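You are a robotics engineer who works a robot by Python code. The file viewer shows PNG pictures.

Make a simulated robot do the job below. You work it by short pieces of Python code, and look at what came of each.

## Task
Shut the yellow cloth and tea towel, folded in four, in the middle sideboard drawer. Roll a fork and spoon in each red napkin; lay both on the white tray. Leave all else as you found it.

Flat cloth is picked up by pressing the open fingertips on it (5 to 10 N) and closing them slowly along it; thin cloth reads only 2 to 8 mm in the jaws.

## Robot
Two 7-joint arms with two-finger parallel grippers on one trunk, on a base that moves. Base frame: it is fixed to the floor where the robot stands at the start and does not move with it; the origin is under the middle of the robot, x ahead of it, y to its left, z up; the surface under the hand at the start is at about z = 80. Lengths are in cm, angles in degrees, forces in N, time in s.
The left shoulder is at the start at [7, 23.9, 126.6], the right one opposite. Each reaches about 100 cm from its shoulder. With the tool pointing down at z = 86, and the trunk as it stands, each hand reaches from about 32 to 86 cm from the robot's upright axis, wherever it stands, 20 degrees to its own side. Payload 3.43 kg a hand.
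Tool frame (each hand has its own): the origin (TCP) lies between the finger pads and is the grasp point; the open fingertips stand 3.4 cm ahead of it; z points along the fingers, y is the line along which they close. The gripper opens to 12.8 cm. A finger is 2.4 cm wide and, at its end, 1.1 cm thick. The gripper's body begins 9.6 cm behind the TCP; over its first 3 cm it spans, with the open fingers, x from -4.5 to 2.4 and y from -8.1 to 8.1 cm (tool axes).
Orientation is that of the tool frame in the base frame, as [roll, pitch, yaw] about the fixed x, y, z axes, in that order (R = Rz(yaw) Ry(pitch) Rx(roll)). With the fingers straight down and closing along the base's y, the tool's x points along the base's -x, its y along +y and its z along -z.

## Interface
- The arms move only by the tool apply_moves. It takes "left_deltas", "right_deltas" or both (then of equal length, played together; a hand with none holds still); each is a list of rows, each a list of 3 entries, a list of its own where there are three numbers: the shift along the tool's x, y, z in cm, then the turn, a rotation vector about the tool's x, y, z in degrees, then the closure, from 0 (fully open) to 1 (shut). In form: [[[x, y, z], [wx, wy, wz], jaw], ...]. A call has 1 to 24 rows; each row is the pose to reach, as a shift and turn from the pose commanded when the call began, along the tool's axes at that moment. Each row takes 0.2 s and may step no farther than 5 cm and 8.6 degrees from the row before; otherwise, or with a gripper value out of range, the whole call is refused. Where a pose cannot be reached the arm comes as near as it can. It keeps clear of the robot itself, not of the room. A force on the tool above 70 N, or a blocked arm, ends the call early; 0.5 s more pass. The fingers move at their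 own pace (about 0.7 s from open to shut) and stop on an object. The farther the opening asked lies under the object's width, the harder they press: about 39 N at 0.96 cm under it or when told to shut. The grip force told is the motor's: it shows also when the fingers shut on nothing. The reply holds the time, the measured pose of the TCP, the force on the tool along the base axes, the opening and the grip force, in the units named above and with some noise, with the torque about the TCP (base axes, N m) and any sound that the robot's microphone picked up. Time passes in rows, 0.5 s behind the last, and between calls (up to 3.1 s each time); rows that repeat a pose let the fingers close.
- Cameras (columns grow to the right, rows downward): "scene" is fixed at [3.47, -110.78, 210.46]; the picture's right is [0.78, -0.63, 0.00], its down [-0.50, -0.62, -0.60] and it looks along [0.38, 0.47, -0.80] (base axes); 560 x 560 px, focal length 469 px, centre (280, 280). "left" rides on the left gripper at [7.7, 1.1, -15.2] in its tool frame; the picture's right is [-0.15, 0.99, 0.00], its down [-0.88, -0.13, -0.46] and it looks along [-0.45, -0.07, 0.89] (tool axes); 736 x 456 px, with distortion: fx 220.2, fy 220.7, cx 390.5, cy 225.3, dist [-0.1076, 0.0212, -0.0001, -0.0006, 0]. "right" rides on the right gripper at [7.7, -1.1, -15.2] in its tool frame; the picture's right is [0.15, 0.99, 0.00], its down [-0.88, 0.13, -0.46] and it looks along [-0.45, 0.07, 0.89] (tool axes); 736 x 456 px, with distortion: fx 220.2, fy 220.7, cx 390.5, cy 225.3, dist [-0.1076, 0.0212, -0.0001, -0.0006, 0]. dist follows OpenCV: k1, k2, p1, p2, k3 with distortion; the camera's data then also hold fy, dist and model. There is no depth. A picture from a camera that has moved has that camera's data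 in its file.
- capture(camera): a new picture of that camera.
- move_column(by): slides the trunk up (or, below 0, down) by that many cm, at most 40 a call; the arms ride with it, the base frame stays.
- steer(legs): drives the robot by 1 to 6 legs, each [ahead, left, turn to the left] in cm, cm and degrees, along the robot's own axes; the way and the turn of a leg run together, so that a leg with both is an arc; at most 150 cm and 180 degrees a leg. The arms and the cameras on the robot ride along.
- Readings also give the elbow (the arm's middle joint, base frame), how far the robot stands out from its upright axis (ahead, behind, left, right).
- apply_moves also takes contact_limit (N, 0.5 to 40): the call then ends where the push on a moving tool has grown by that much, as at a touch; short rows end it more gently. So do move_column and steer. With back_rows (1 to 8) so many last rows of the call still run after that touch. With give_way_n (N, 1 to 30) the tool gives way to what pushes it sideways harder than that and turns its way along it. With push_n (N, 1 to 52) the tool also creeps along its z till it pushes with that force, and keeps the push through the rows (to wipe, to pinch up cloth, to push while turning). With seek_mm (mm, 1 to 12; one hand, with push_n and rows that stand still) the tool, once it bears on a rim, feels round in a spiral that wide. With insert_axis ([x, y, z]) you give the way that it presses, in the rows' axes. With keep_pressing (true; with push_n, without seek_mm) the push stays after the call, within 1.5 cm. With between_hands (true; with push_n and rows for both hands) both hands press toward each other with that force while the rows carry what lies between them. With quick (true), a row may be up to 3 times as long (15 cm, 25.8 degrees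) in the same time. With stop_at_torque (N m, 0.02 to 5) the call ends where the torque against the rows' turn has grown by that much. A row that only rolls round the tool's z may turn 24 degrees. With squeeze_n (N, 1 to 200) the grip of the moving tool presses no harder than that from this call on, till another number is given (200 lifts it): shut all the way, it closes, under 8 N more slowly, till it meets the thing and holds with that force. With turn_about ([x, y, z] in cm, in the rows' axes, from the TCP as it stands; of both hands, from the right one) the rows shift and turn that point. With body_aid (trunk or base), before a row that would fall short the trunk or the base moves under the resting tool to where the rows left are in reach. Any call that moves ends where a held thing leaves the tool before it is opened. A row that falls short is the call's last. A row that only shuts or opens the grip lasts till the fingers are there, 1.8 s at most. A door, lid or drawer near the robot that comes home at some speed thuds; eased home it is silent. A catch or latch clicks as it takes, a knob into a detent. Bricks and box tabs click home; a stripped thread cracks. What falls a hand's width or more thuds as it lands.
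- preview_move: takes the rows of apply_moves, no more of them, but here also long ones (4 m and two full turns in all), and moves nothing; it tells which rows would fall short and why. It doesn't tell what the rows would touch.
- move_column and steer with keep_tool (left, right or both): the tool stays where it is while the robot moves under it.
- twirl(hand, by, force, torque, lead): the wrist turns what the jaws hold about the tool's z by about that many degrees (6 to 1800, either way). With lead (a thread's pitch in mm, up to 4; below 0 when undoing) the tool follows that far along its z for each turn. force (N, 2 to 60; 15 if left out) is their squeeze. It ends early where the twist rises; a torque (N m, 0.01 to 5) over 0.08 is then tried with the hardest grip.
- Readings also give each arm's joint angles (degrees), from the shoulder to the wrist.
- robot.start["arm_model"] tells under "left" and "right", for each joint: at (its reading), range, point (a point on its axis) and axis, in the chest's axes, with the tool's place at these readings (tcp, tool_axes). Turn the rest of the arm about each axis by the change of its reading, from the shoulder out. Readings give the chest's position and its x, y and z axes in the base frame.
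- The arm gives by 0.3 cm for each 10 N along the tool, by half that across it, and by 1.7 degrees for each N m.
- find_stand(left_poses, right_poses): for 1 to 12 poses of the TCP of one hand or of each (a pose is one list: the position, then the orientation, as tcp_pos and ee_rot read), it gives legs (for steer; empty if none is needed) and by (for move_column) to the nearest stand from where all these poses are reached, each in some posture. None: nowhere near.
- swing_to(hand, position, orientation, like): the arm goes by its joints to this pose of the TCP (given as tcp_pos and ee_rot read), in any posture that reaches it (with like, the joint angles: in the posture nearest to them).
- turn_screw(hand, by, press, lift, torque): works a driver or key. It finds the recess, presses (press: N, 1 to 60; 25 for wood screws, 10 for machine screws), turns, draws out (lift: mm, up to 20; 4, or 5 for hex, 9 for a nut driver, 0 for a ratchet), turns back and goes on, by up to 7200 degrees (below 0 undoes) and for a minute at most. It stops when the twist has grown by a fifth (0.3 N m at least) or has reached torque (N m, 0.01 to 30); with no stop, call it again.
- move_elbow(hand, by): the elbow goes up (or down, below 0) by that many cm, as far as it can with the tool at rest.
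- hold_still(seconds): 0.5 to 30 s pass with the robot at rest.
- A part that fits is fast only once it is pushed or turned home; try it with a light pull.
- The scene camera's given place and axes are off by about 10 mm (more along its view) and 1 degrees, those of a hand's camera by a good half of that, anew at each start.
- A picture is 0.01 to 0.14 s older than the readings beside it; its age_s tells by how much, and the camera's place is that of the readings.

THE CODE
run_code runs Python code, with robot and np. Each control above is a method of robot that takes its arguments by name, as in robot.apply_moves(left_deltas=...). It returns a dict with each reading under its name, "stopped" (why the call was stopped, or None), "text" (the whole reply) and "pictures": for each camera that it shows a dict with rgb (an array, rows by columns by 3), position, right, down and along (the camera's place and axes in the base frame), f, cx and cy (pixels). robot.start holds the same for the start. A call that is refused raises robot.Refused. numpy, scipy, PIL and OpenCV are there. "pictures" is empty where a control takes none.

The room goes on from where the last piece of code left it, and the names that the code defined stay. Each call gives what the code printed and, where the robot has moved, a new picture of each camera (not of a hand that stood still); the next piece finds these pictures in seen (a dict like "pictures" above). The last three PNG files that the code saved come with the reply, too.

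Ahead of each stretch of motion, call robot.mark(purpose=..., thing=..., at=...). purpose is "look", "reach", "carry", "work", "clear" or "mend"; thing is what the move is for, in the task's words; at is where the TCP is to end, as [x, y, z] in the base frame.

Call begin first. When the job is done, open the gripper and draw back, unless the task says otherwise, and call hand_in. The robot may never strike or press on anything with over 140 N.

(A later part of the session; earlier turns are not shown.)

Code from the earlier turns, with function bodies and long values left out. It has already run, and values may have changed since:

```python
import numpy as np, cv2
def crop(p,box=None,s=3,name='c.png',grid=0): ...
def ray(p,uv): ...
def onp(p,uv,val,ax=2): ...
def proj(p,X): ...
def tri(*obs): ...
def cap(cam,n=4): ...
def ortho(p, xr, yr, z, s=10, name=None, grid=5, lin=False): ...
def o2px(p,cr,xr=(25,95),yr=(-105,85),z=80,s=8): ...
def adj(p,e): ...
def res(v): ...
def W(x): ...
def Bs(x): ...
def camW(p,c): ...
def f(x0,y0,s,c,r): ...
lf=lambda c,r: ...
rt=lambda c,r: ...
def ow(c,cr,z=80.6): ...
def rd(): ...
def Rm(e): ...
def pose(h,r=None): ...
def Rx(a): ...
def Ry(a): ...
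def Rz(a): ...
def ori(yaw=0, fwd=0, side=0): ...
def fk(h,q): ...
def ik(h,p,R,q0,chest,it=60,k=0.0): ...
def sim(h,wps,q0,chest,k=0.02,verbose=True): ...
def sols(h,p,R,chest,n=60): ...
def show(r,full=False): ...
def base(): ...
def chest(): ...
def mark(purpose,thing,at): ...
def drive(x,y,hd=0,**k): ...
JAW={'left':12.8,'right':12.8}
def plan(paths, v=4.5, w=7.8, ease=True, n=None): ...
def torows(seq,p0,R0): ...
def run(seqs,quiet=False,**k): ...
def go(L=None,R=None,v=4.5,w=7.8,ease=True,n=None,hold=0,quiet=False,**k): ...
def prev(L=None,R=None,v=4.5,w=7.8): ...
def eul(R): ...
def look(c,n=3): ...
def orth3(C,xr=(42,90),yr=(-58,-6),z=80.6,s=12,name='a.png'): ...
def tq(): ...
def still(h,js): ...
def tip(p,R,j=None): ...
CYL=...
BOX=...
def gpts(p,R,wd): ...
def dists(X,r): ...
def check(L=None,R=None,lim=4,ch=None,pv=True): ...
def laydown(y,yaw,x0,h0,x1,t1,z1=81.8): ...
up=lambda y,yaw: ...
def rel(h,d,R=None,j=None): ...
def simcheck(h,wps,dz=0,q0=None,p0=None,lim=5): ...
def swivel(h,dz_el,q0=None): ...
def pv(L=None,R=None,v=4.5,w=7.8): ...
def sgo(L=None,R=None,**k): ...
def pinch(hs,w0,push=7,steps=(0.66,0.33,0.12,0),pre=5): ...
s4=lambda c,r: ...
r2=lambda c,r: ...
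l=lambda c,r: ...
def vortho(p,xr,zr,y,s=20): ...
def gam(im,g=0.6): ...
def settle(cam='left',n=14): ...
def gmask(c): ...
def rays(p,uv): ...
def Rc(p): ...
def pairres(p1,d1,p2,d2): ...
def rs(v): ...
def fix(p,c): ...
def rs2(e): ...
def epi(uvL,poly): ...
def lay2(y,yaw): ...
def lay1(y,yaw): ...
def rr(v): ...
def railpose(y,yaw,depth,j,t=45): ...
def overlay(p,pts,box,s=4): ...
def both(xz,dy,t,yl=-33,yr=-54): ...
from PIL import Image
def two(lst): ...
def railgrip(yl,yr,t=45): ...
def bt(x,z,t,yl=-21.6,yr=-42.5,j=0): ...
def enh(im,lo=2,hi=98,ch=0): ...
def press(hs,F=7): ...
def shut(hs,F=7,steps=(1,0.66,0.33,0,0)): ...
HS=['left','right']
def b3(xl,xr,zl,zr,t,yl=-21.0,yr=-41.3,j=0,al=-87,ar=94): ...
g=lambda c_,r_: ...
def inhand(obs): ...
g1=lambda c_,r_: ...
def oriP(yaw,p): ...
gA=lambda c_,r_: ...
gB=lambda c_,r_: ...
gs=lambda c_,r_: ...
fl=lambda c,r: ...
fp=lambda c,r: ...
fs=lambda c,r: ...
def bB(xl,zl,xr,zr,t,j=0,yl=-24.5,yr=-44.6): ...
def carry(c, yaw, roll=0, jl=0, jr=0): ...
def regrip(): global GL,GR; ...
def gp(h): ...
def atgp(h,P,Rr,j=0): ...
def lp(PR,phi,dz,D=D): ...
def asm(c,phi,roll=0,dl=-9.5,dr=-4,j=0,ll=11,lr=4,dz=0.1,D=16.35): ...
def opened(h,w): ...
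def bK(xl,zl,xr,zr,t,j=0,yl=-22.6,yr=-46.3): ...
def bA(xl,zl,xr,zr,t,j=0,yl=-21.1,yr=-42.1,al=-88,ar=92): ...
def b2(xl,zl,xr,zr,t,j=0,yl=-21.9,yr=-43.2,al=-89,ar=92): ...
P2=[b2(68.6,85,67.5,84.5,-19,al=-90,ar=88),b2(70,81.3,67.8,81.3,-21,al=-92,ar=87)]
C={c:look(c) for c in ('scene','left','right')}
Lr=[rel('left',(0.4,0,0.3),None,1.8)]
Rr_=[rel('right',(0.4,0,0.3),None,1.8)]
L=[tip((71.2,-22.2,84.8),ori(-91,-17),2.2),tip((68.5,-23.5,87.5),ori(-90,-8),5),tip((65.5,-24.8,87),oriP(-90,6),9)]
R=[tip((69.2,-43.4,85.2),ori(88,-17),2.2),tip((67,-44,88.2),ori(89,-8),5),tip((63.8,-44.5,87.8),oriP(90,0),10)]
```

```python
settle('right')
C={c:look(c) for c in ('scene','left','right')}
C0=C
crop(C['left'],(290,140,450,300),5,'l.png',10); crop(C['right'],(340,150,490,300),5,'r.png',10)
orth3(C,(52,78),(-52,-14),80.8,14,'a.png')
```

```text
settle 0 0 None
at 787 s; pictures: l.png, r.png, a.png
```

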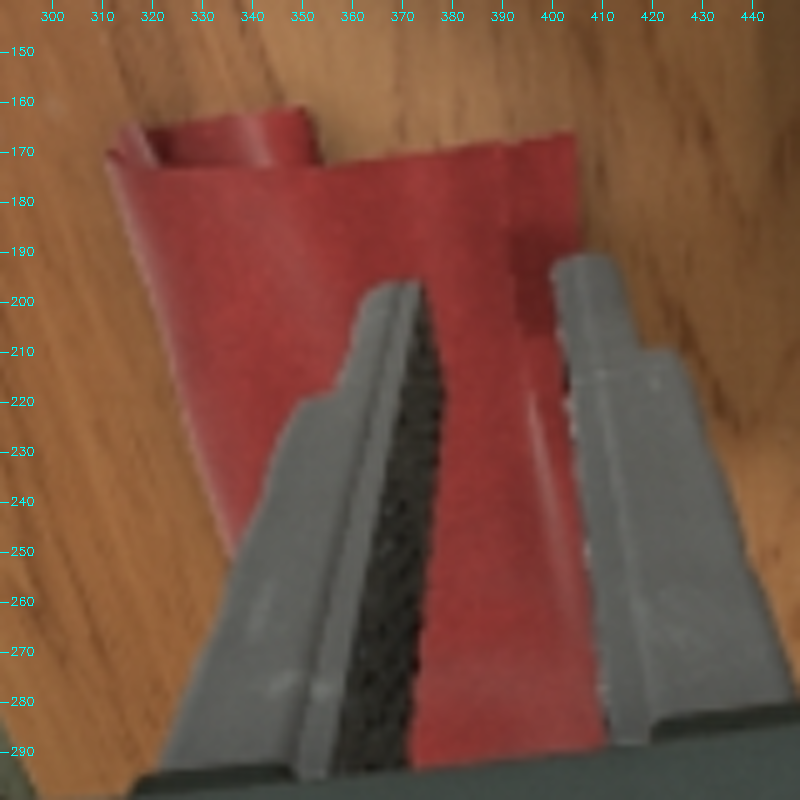

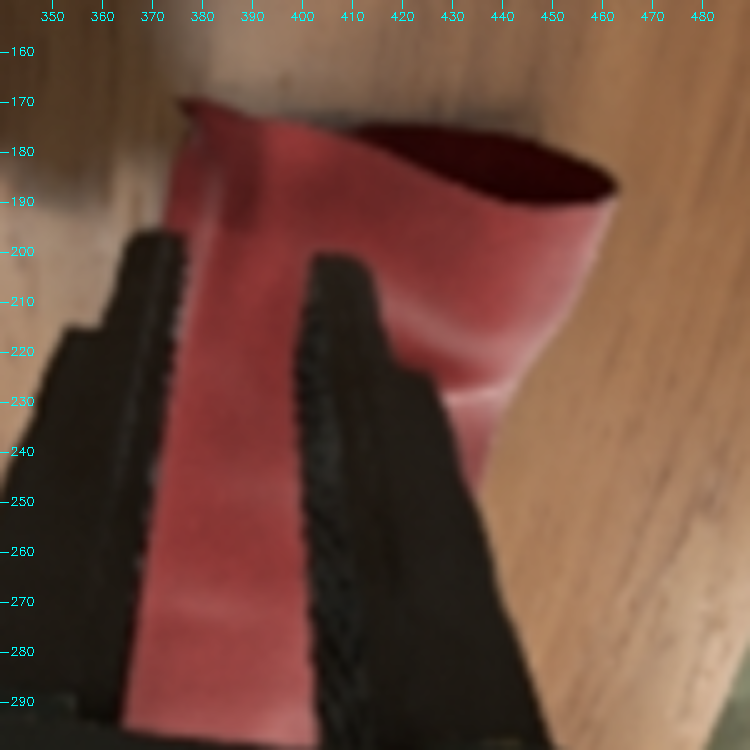

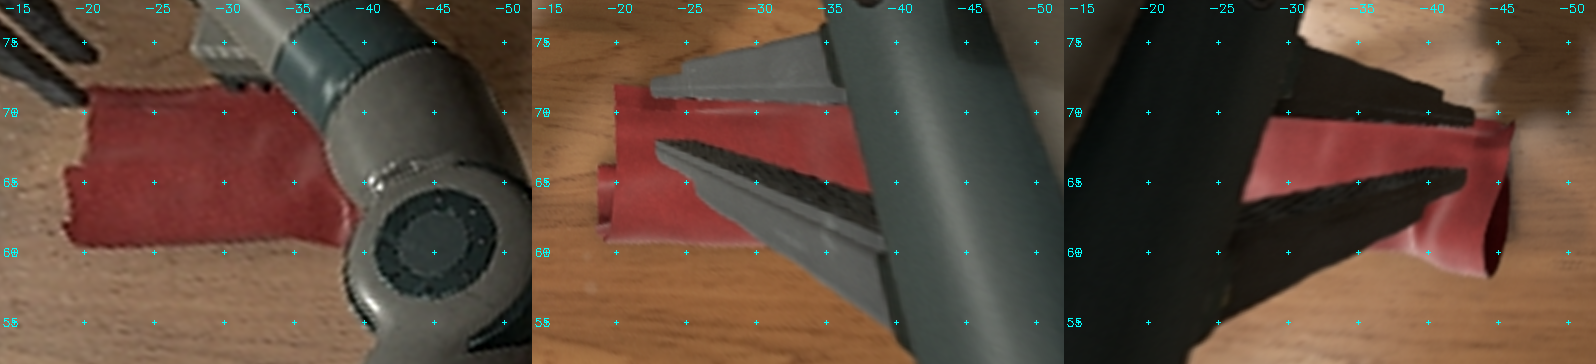

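```python
L=[tip((67.5,-24,86.8),ori(-90,-7),5),tip((64.1,-25.5,85.6),oriP(-90,9),8.5)]
R=[tip((66.5,-44,87.3),ori(89,-7),5),tip((63.2,-44.6,86.2),oriP(90,-3),9.5)]
check(L,R)
mark('reach','red napkin',(64.1,-25,89))
r=go(L,R,v=3,w=6)
C={c:look(c) for c in ('scene','left','right')}
crop(C['left'],(290,130,490,310),4,'l.png',10); crop(C['right'],(290,130,490,310),4,'r.png',10)
orth3(C,(52,78),(-52,-14),80.8,14,'a.png')
```

```text
left ikerr 0.0 q [  81.   25. -109.   93.   84.  -59.  -21.] elb [ 51.   7. 125.] {}
right ikerr 0.0 q [ 74.  28. -97.  96.  73. -80. -18.] elb [ 50. -73. 121.] {}
4 rows: every row is in reach
t 788.9 stopped: None
  l [ 64.17 -24.96  89.07] z [-0.   -0.16 -0.99] y [ 1. -0. -0.] F [ 0.3 -0.5  1.3] w 8.51 gf 0.1 q [  81   25 -109   94   84  -60  -20] elb [ 51.   7. 126.]
  r [ 63.19 -44.44  89.62] z [-0.01 -0.05 -1.  ] y [-1.    0.    0.01] F [0.9 0.2 0.8] w 9.5 gf 0.1 q [ 74  28 -97  96  74 -80 -18] elb [ 49. -73. 122.]
  | left joints allow a turn about the tool's z of: [150.0, -190.0]
  | right joints allow a turn about the tool's z of: [210.0, -150.0]
at 789 s; pictures: scene, right, left, l.png, r.png, a.png
```

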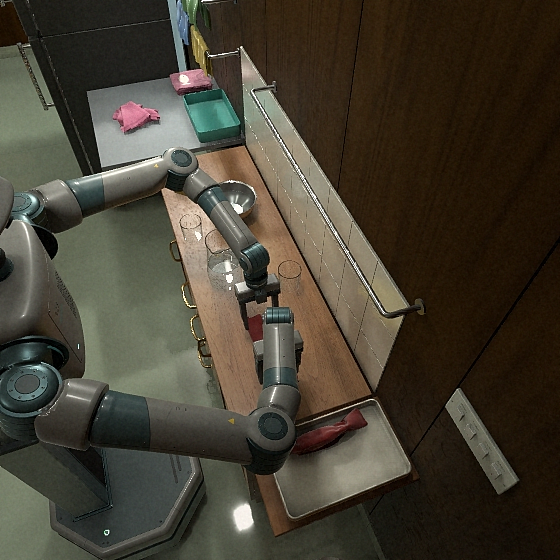

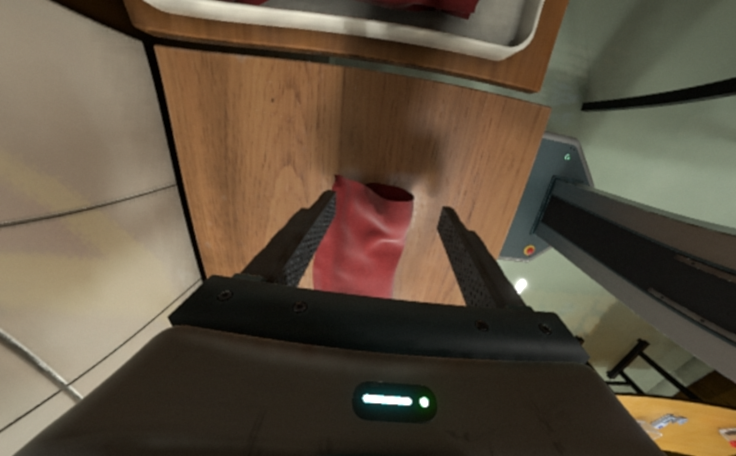

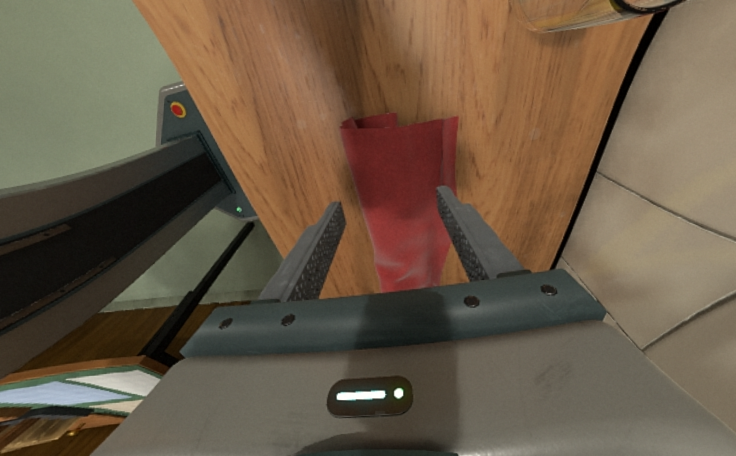

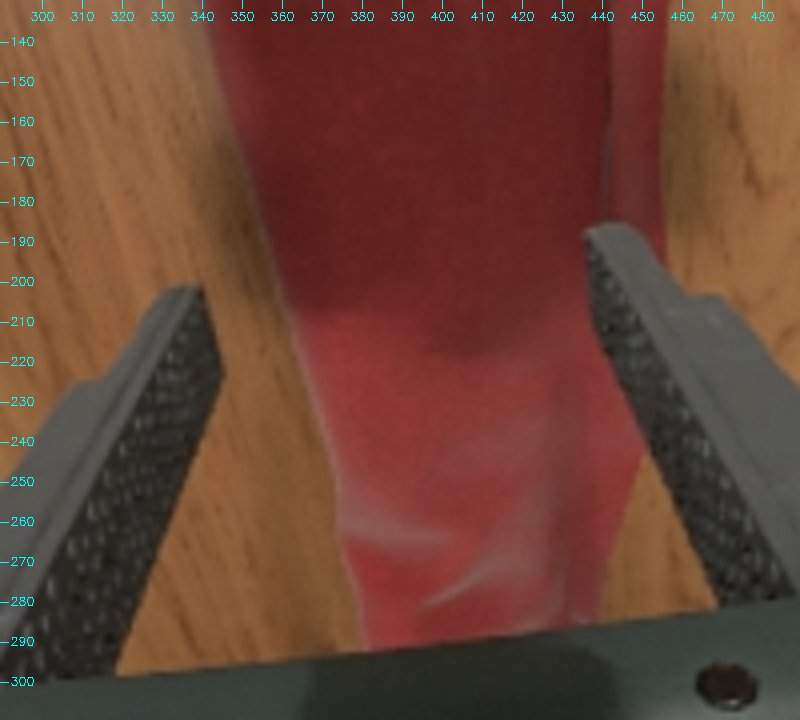

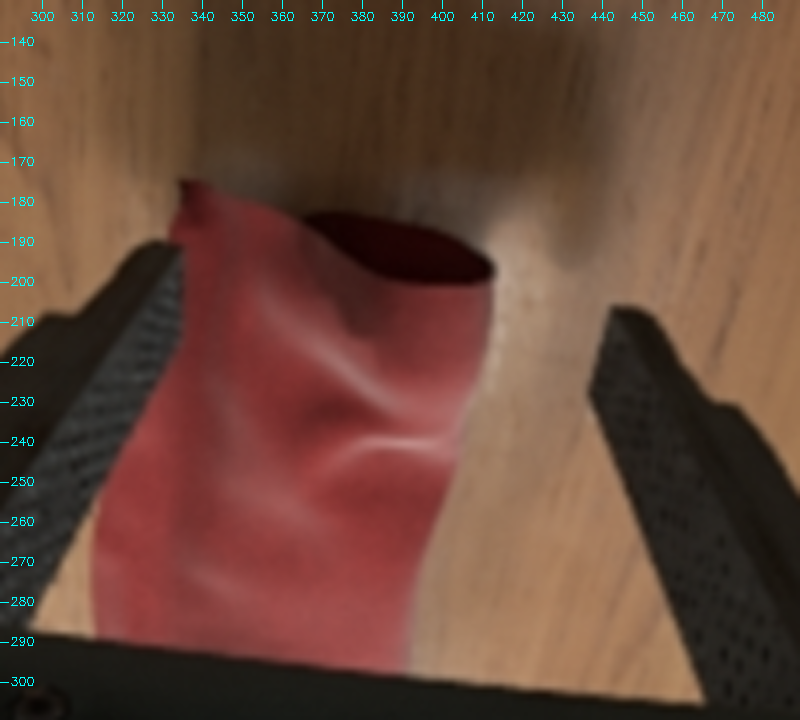

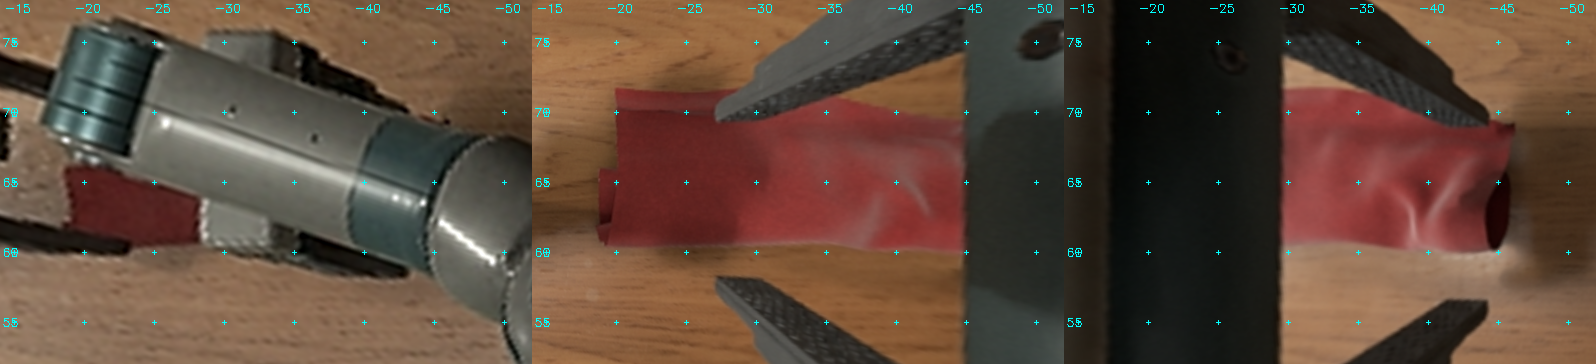

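```python
mark('reach','red napkin',(64,-25.1,84))
L=[tip((64.0,-25.6,80.6),oriP(-90,9),8.3)]; R=[tip((63.1,-44.6,80.68),oriP(90,-3),9)]
r=go(L,R,v=2)
fz=[W(rd()[h+'_contact_force'])[2] for h in HS]; print(fz)
if not r['stopped'] and max(fz)<4:
    r=run({'left':still('left',[7,5.8,4.6,3.5,2.5,1.6,0.8,0,0,0]),'right':still('right',[7.6,6.3,5,3.8,2.7,1.7,0.8,0,0,0])})
    C={c:look(c) for c in ('scene','left','right')}
    crop(C['left'],(290,90,490,300),4,'l.png',10); crop(C['right'],(290,120,490,310),4,'r.png',10)
```

```text
t 790.4 stopped: None
  l [ 63.97 -25.09  83.84] z [-0.   -0.15 -0.99] y [ 1. -0. -0.] F [0.1 0.  0.2] w 8.51 gf 0.1 q [  77   23 -111   89   81  -56  -21] elb [ 50.   6. 123.]
  r [ 63.12 -44.42  84.01] z [ 0.   -0.06 -1.  ] y [-1.  0. -0.] F [ 0.8 -0.5  0.9] w 8.9 gf 0.0 q [ 70  26 -99  92  69 -76 -19] elb [ 49. -72. 118.]
  | left joints allow a turn about the tool's z of: [150.0, -200.0]
  | right joints allow a turn about the tool's z of: [230.0, -150.0]
[np.float64(0.2), np.float64(0.9)]
t 808.8 stopped: None
  l [ 64.03 -25.02  84.05] z [ 0.   -0.16 -0.99] y [ 1. -0.  0.] F [-0.   0.3  4. ] w 0.38 gf 4.7 q [  77   23 -111   89   81  -56  -22] elb [ 50.   6. 123.]
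  r [ 63.12 -44.39  84.1 ] z [ 0.01 -0.06 -1.  ] y [-1.    0.   -0.01] F [ 0.9 -1.2  3. ] w 0.26 gf 35.5 q [ 70  26 -99  92  69 -76 -19] elb [ 49. -72. 118.]
  | left joints allow a turn about the tool's z of: [150.0, -200.0]
  | right joints allow a turn about the tool's z of: [230.0, -150.0]
at 809 s; pictures: scene, right, left, l.png, r.png
```

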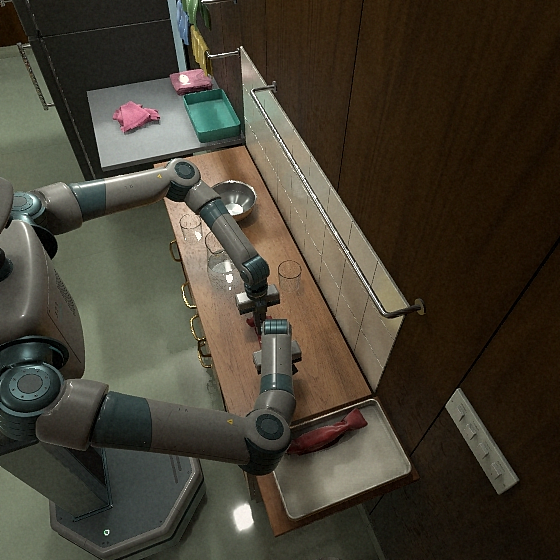

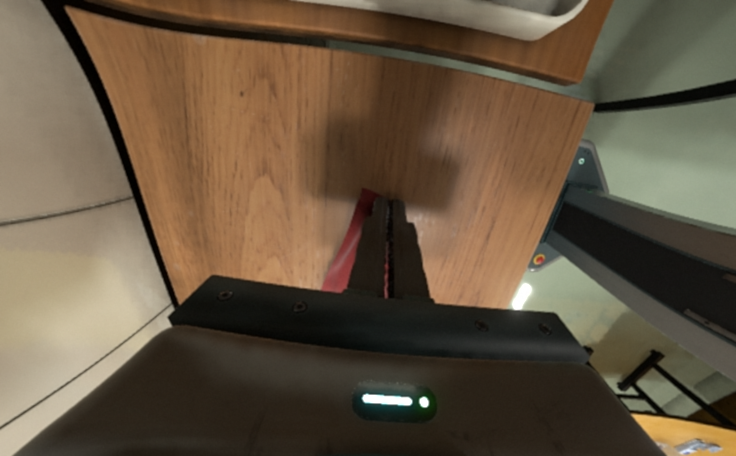

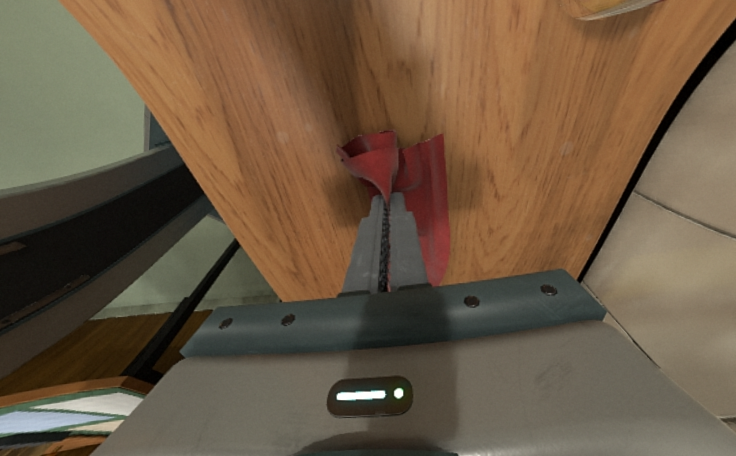

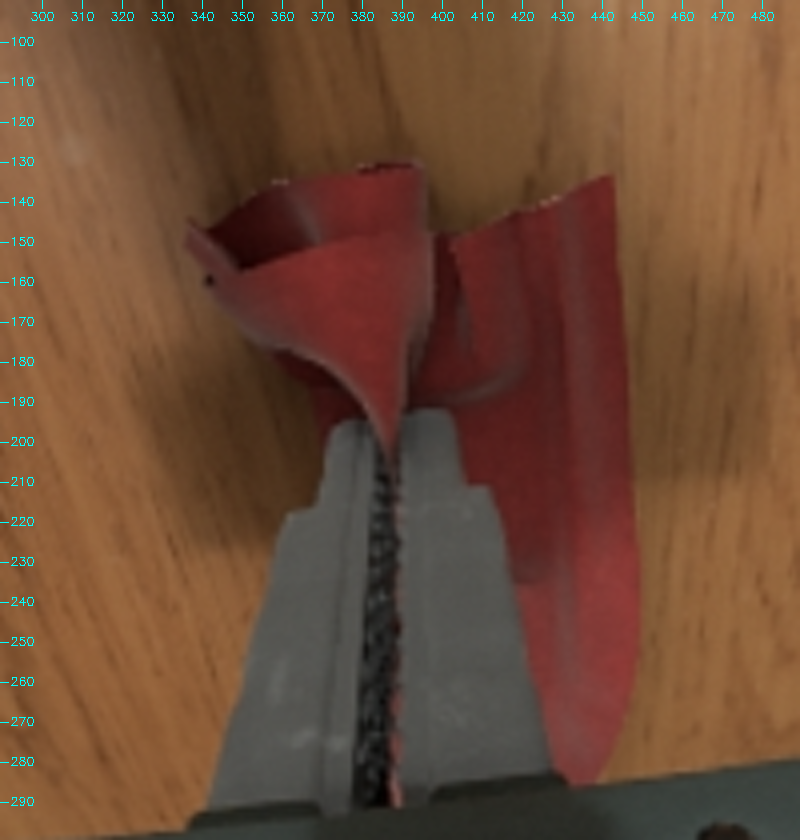

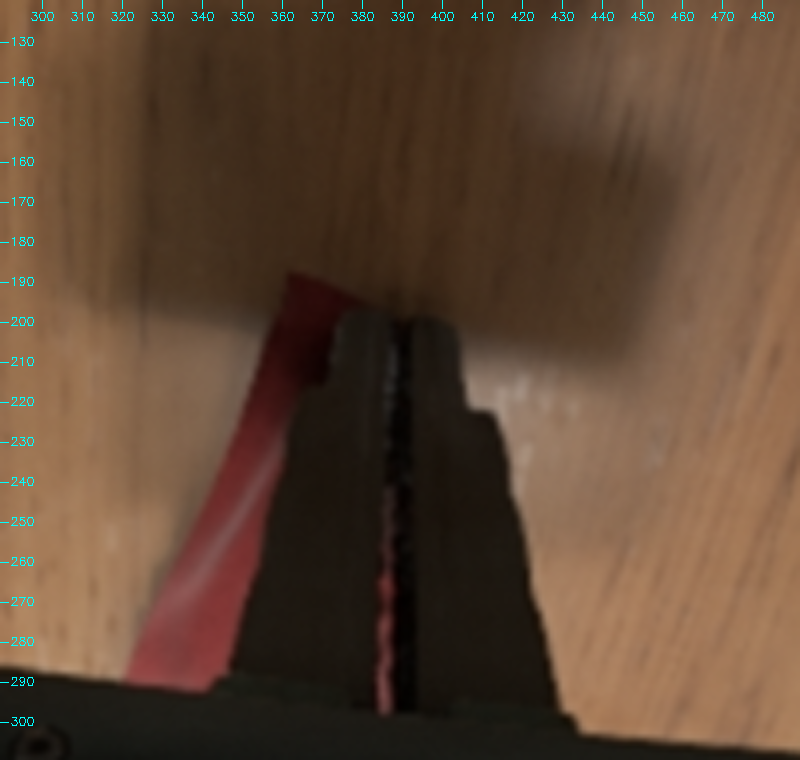

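```python
r=robot.capture(camera='left'); print(r['text'][:1500]); print(JAW)
p=look('scene'); crop(p,(220,270,320,400),7,'s.png',10)
```

```text
taken
{'left': 0, 'right': 0}
at 809 s; pictures: s.png
```

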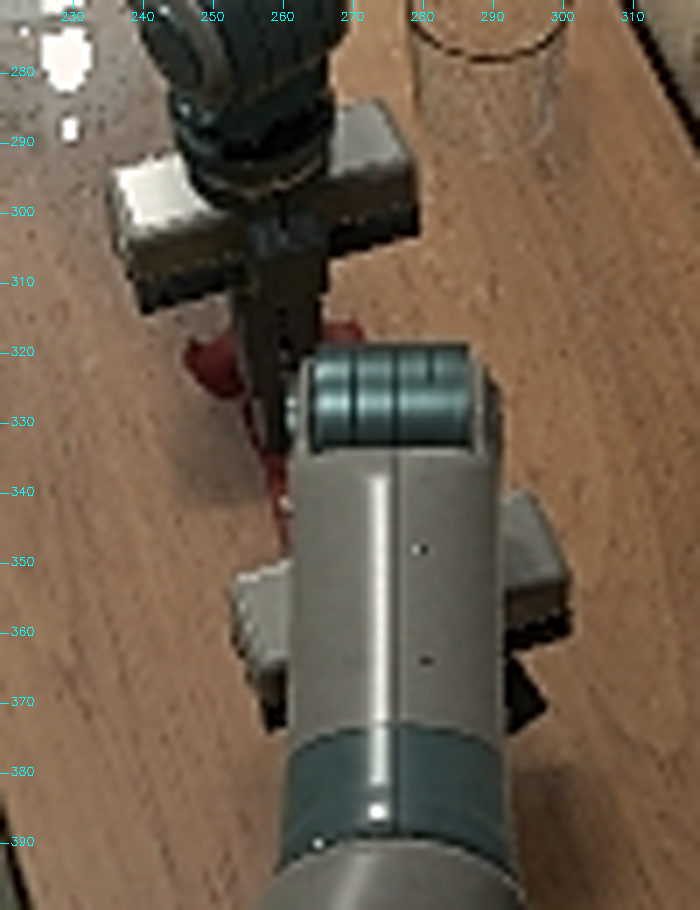

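```python
r=robot.hold_still(seconds=0.6); show(r); print(r['text'][:1800])
```

```text
t 809.4 stopped: None
  l [ 64.03 -25.02  84.05] z [ 0.   -0.16 -0.99] y [ 1. -0.  0.] F [-0.   0.6  4.1] w 0.38 gf 5.0 q [  77   23 -111   89   81  -56  -22] elb [ 50.   6. 123.]
  r [ 63.12 -44.39  84.1 ] z [ 0.01 -0.06 -1.  ] y [-1.    0.   -0.01] F [ 0.9 -0.8  3. ] w 0.26 gf 35.0 q [ 70  26 -99  92  69 -76 -19] elb [ 49. -72. 118.]
t: 809.4
left_tcp_pos: [52.36, -44.55, 84.05]
left_ee_rot: [179.9, 9.0, 70.8]
left_contact_force: [0.2, 0.6, 4.1]
left_mean force: [0.1, 0.46, 4.16]
left_wrist_torque: [-0.05, -0.08, -0.06]
left_gripper_width: 0.38
left_finger_force: 5.0
left_joint angles: [77.4, 23.4, -110.7, 89.0, 80.9, -56.1, -21.6]
left_elbow: [49.5, -10.9, 122.7]
right_tcp_pos: [45.17, -62.56, 84.1]
right_ee_rot: [-179.7, -3.2, -109.2]
right_contact_force: [0.6, -1.1, 3.0]
right_mean force: [0.39, -1.22, 2.9]
right_wrist_torque: [0.09, 0.1, -0.04]
right_gripper_width: 0.26
right_finger_force: 35.0
right_joint angles: [69.8, 26.1, -98.7, 91.8, 68.9, -76.5, -19.0]
right_elbow: [22.7, -84.2, 118.5]
trunk travel left (down, up): [-80.7, 13.3]
robot x, y, heading: [-6.52, -32.33, -18.8]
stands out: [66.0, 30.0, 46.0, 47.0]
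chest position: [-6.01, -32.41, 132.69]
chest axes: [[0.9476, -0.3194, -0.0042], [0.3194, 0.9476, 0.0001], [0.004, -0.0014, 1.0]]
at 809 s; pictures: scene
```

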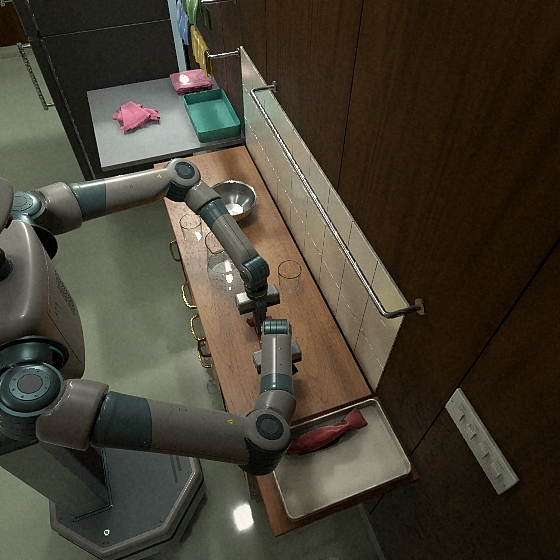

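```python
r=run({'left':still('left',[0])},squeeze_n=200)
```

```text
t 809.7 stopped: None
  l [ 64.03 -25.02  84.05] z [ 0.   -0.16 -0.99] y [ 1. -0.  0.] F [-0.1  0.5  4. ] w 0.38 gf 4.3 q [  77   23 -111   89   81  -56  -22] elb [ 50.   6. 123.]
  r [ 63.12 -44.39  84.1 ] z [ 0.01 -0.06 -1.  ] y [-1.    0.   -0.01] F [ 0.8 -1.   3.1] w 0.26 gf 35.4 q [ 70  26 -99  92  69 -76 -19] elb [ 49. -72. 118.]
  | left joints allow a turn about the tool's z of: [150.0, -200.0]
at 810 s; pictures: scene
```

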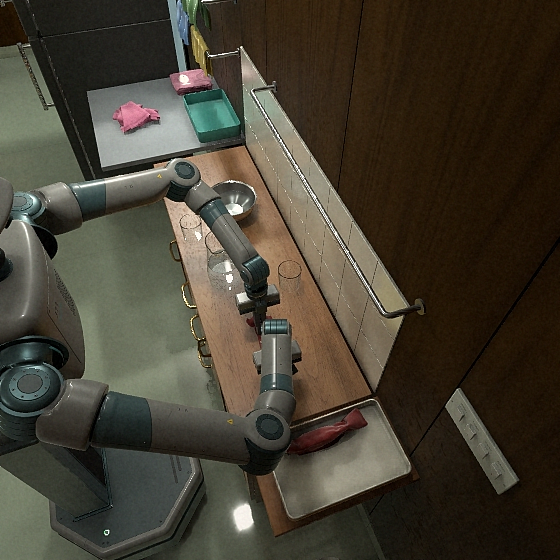

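```python
mark('mend','red napkin',(64,-25.0,84))
r=run({'left':still('left',[1.4])}); r=run({'left':still('left',[0,0])})
p=look('left'); crop(p,(290,90,490,300),4,'l.png',10)
```

```text
t 810.3 stopped: None
  l [ 63.92 -25.06  83.99] z [-0.   -0.15 -0.99] y [ 1. -0. -0.] F [0.4 0.3 2. ] w 1.38 gf 0.1 q [  77   23 -111   89   81  -56  -21] elb [ 50.   6. 123.]
  r [ 63.11 -44.38  84.1 ] z [ 0.01 -0.06 -1.  ] y [-1.    0.   -0.01] F [ 0.6 -0.9  3.1] w 0.26 gf 35.7 q [ 70  26 -99  92  69 -76 -19] elb [ 49. -72. 118.]
  | left joints allow a turn about the tool's z of: [150.0, -200.0]
t 815.7 stopped: None
  l [ 63.96 -25.01  84.04] z [-0.   -0.15 -0.99] y [ 1. -0. -0.] F [0.4 0.3 4.1] w 0.38 gf 5.2 q [  77   23 -111   89   81  -56  -22] elb [ 50.   6. 123.]
  r [ 63.11 -44.38  84.1 ] z [ 0.01 -0.06 -1.  ] y [-1.    0.   -0.01] F [ 0.7 -0.8  2.8] w 0.26 gf 35.6 q [ 70  26 -99  92  69 -76 -19] elb [ 49. -72. 118.]
  | left joints allow a turn about the tool's z of: [150.0, -200.0]
at 816 s; pictures: scene, l.png
```

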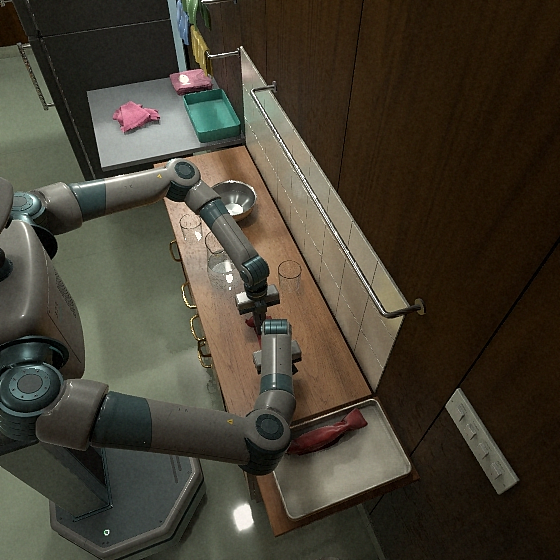

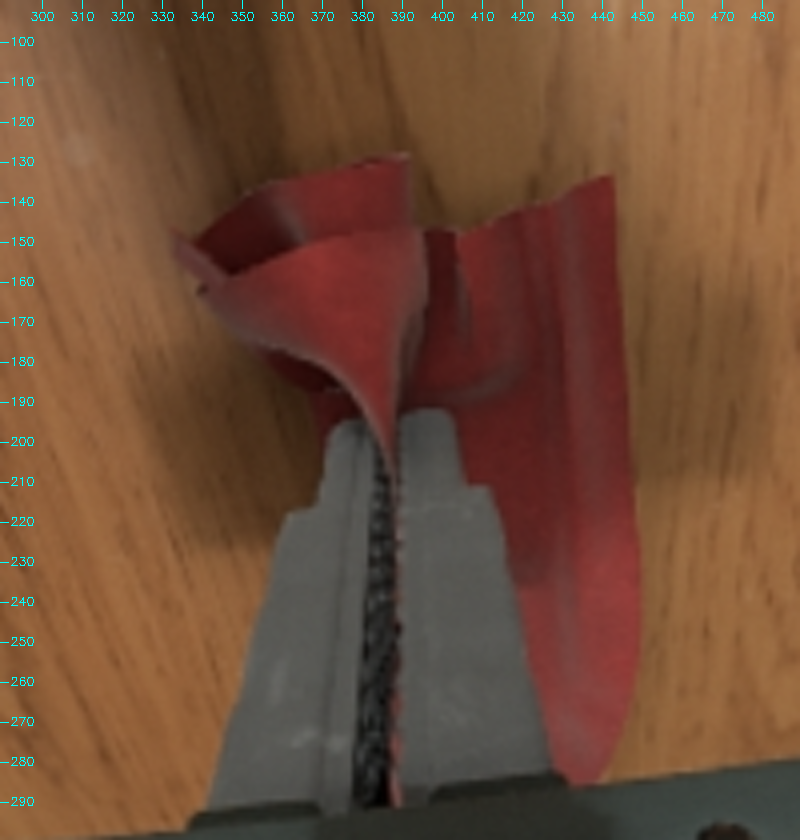

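```python
mark('carry','red napkin',(64,-25.1,88))
r=go([rel('left',(0,-0.2,4.0))],[rel('right',(0,0,3.8))],v=0.8,hold=2)
C={c:look(c) for c in ('scene','left','right')}
crop(C['left'],(290,90,490,300),4,'l.png',10); crop(C['right'],(290,120,490,310),4,'r.png',10); crop(C['scene'],(220,270,320,400),7,'s.png',10)
```

```text
t 817.6 stopped: None
  l [ 64.   -25.25  87.88] z [-0.   -0.15 -0.99] y [ 1. -0. -0.] F [-0.3 -0.6  0. ] w 0.38 gf 4.3 q [  80   24 -109   93   82  -59  -20] elb [ 51.   7. 125.]
  r [ 63.17 -44.42  87.88] z [ 0.01 -0.06 -1.  ] y [-1.    0.   -0.01] F [ 0.7  0.  -0.6] w 0.26 gf 35.9 q [ 72  27 -97  95  71 -80 -18] elb [ 49. -73. 120.]
  | left joints allow a turn about the tool's z of: [150.0, -190.0]
  | right joints allow a turn about the tool's z of: [210.0, -150.0]
at 818 s; pictures: scene, right, left, l.png, r.png, s.png
```

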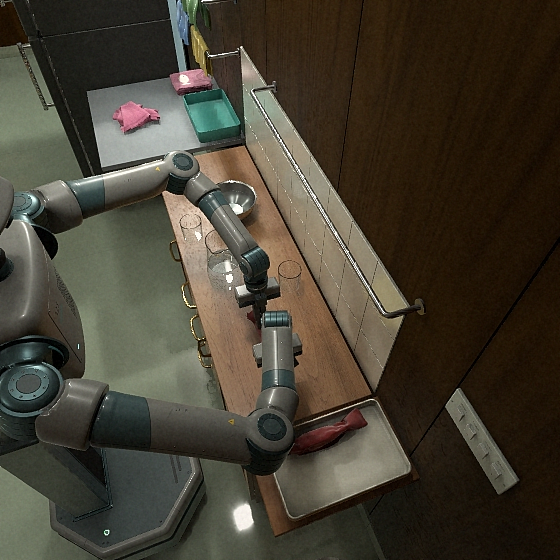

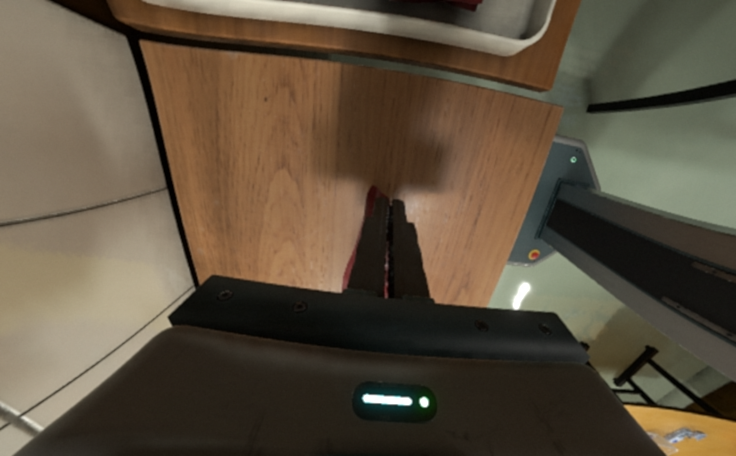

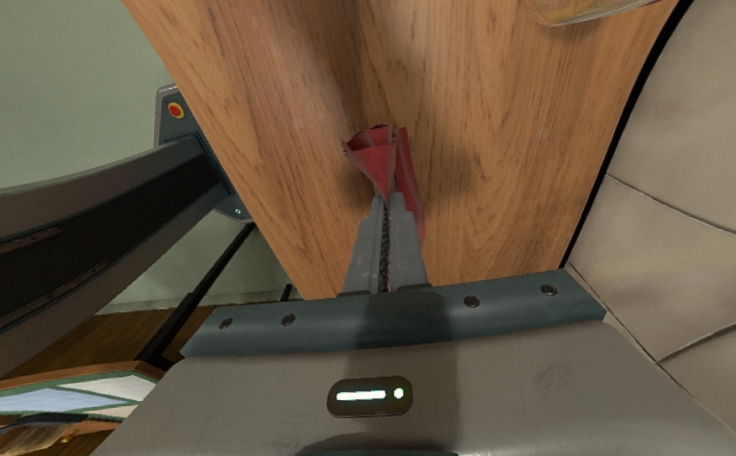

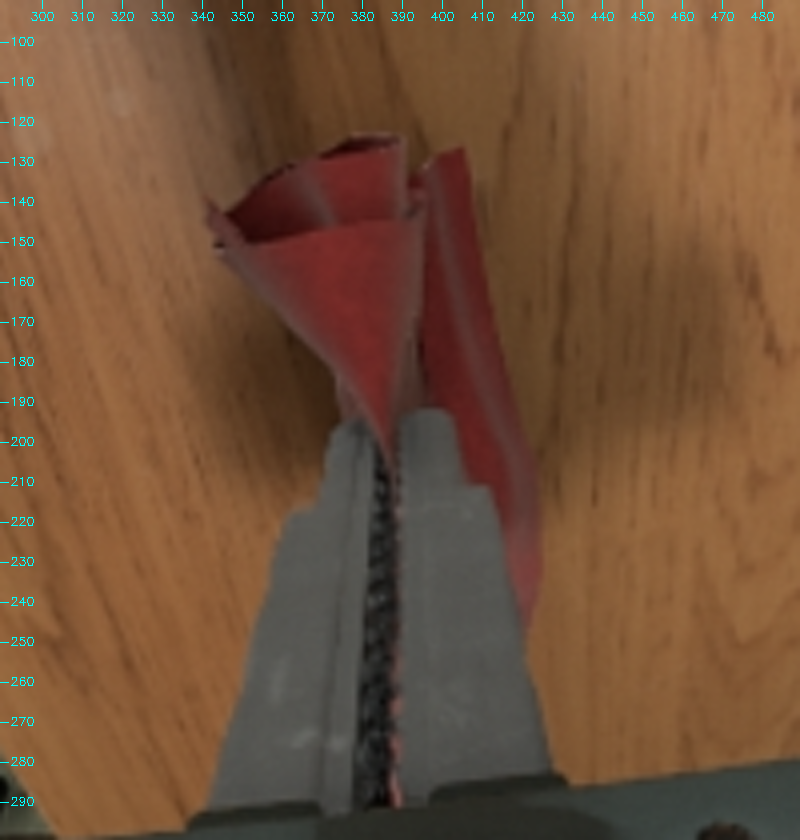

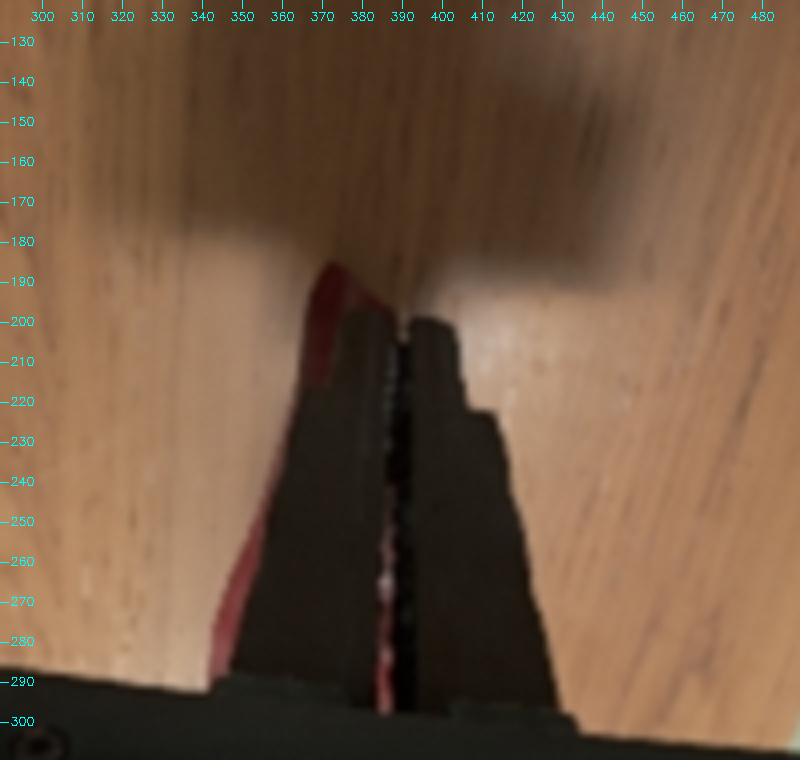

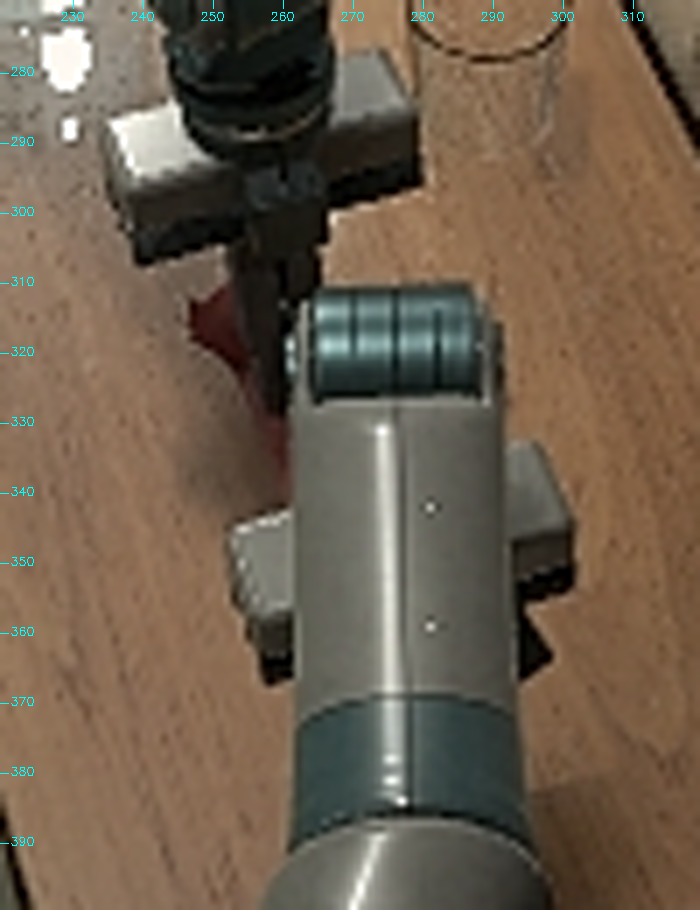

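```python
pr=C['right']
print(onp(pr,(651,348),0), onp(pr,(610,383),0), onp(pr,(690,178),0))
o1=ortho(pr,(-100,90),(-190,-10),0,4,None,20); o2=ortho(C['scene'],(-100,90),(-190,-10),0,4,None,20)
Image.fromarray(np.hstack([o1,o2])).save('a.png')
ortho(C['scene'],(46,94),(-88,-52),81.5,20,'b.png')
print(BOX,CYL)
```

```text
[-171.15   72.78   -0.  ] [-165.32  122.23    0.  ] [-97.33 -56.25   0.  ]
{'wall': (89.2, 200, -200, 200, 0, 250), 'top': (46.5, 90, -56.8, 72.3, 0, 80.0), 'rail': (81.1, 82.5, -60.5, 36, 128.2, 129.6), 'tray': (52, 88, -81, -58, 0, 84), 'side': (48, 90, -83, -57, 0, 80.3), 'nap1': (79.8, 83.8, 3, 30, 118, 130), 'tophandle': (42.7, 47, 1.5, 15.5, 64.6, 66.2), 'doorR': (42.7, 47, -17.5, -15, 50, 68), 'sponge': (52, 63.5, 45, 57, 80, 83.5)} {'jug': (59, -0.5, 6.6, 101.3), 'jughandle': (64, 5.5, 3.5, 100), 'glassB': (78.8, -10.4, 4.1, 89.5), 'glassF': (52.7, 23, 4.1, 89.5), 'bowl': (70.3, 30.4, 10.2, 89.5), 'tub': (76, 84, 9, 88.5)}
at 818 s; pictures: a.png, b.png
```

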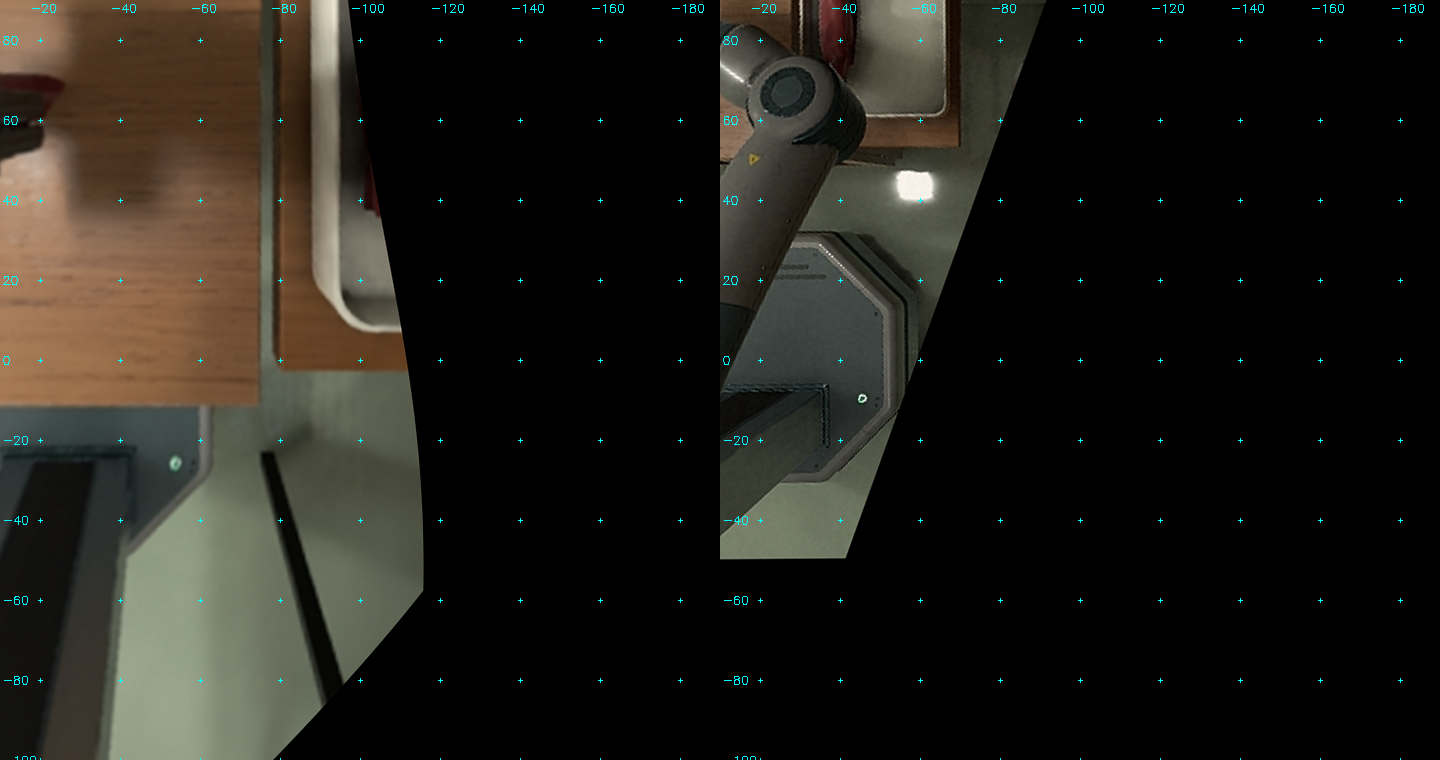

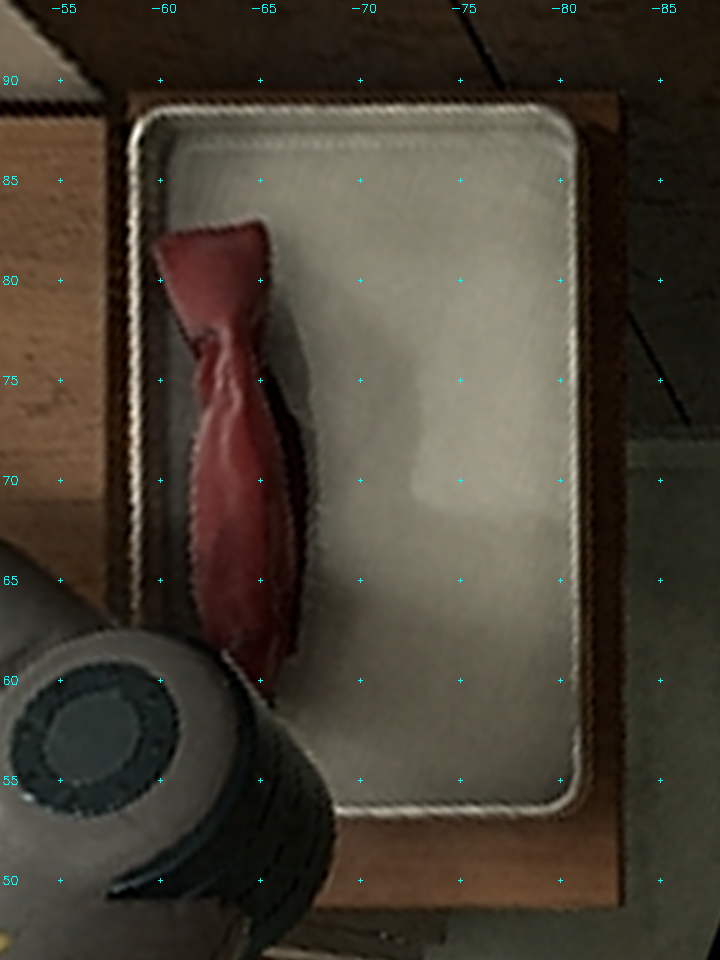

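```python
crop(C0['right'],(500,0,736,330),3,'l.png',20); crop(C['right'],(500,0,736,330),3,'r.png',20)
print(onp(C0['right'],(551,77),0),onp(C0['right'],(615,111),0),onp(C['right'],(588,108),0))
o1=ortho(C0['right'],(-160,60),(-190,-10),0,4,None,20); o2=ortho(C['right'],(-160,60),(-190,-10),0,4,None,20)
Image.fromarray(np.hstack([o1,o2])).save('a.png')
print(C0['right']['position'],C['right']['position'])
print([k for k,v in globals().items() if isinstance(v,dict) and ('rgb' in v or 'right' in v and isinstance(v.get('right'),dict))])
```

```text
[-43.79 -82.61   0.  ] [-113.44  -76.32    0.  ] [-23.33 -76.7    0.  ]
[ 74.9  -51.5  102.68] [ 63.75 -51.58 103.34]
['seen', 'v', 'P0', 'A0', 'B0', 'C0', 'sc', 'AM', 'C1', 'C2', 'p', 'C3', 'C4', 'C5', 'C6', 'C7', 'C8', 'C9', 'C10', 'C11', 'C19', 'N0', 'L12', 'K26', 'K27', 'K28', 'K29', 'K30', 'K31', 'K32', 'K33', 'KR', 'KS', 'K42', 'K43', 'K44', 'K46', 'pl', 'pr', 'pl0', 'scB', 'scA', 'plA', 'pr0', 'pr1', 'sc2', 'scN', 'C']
at 818 s; pictures: l.png, r.png, a.png
```

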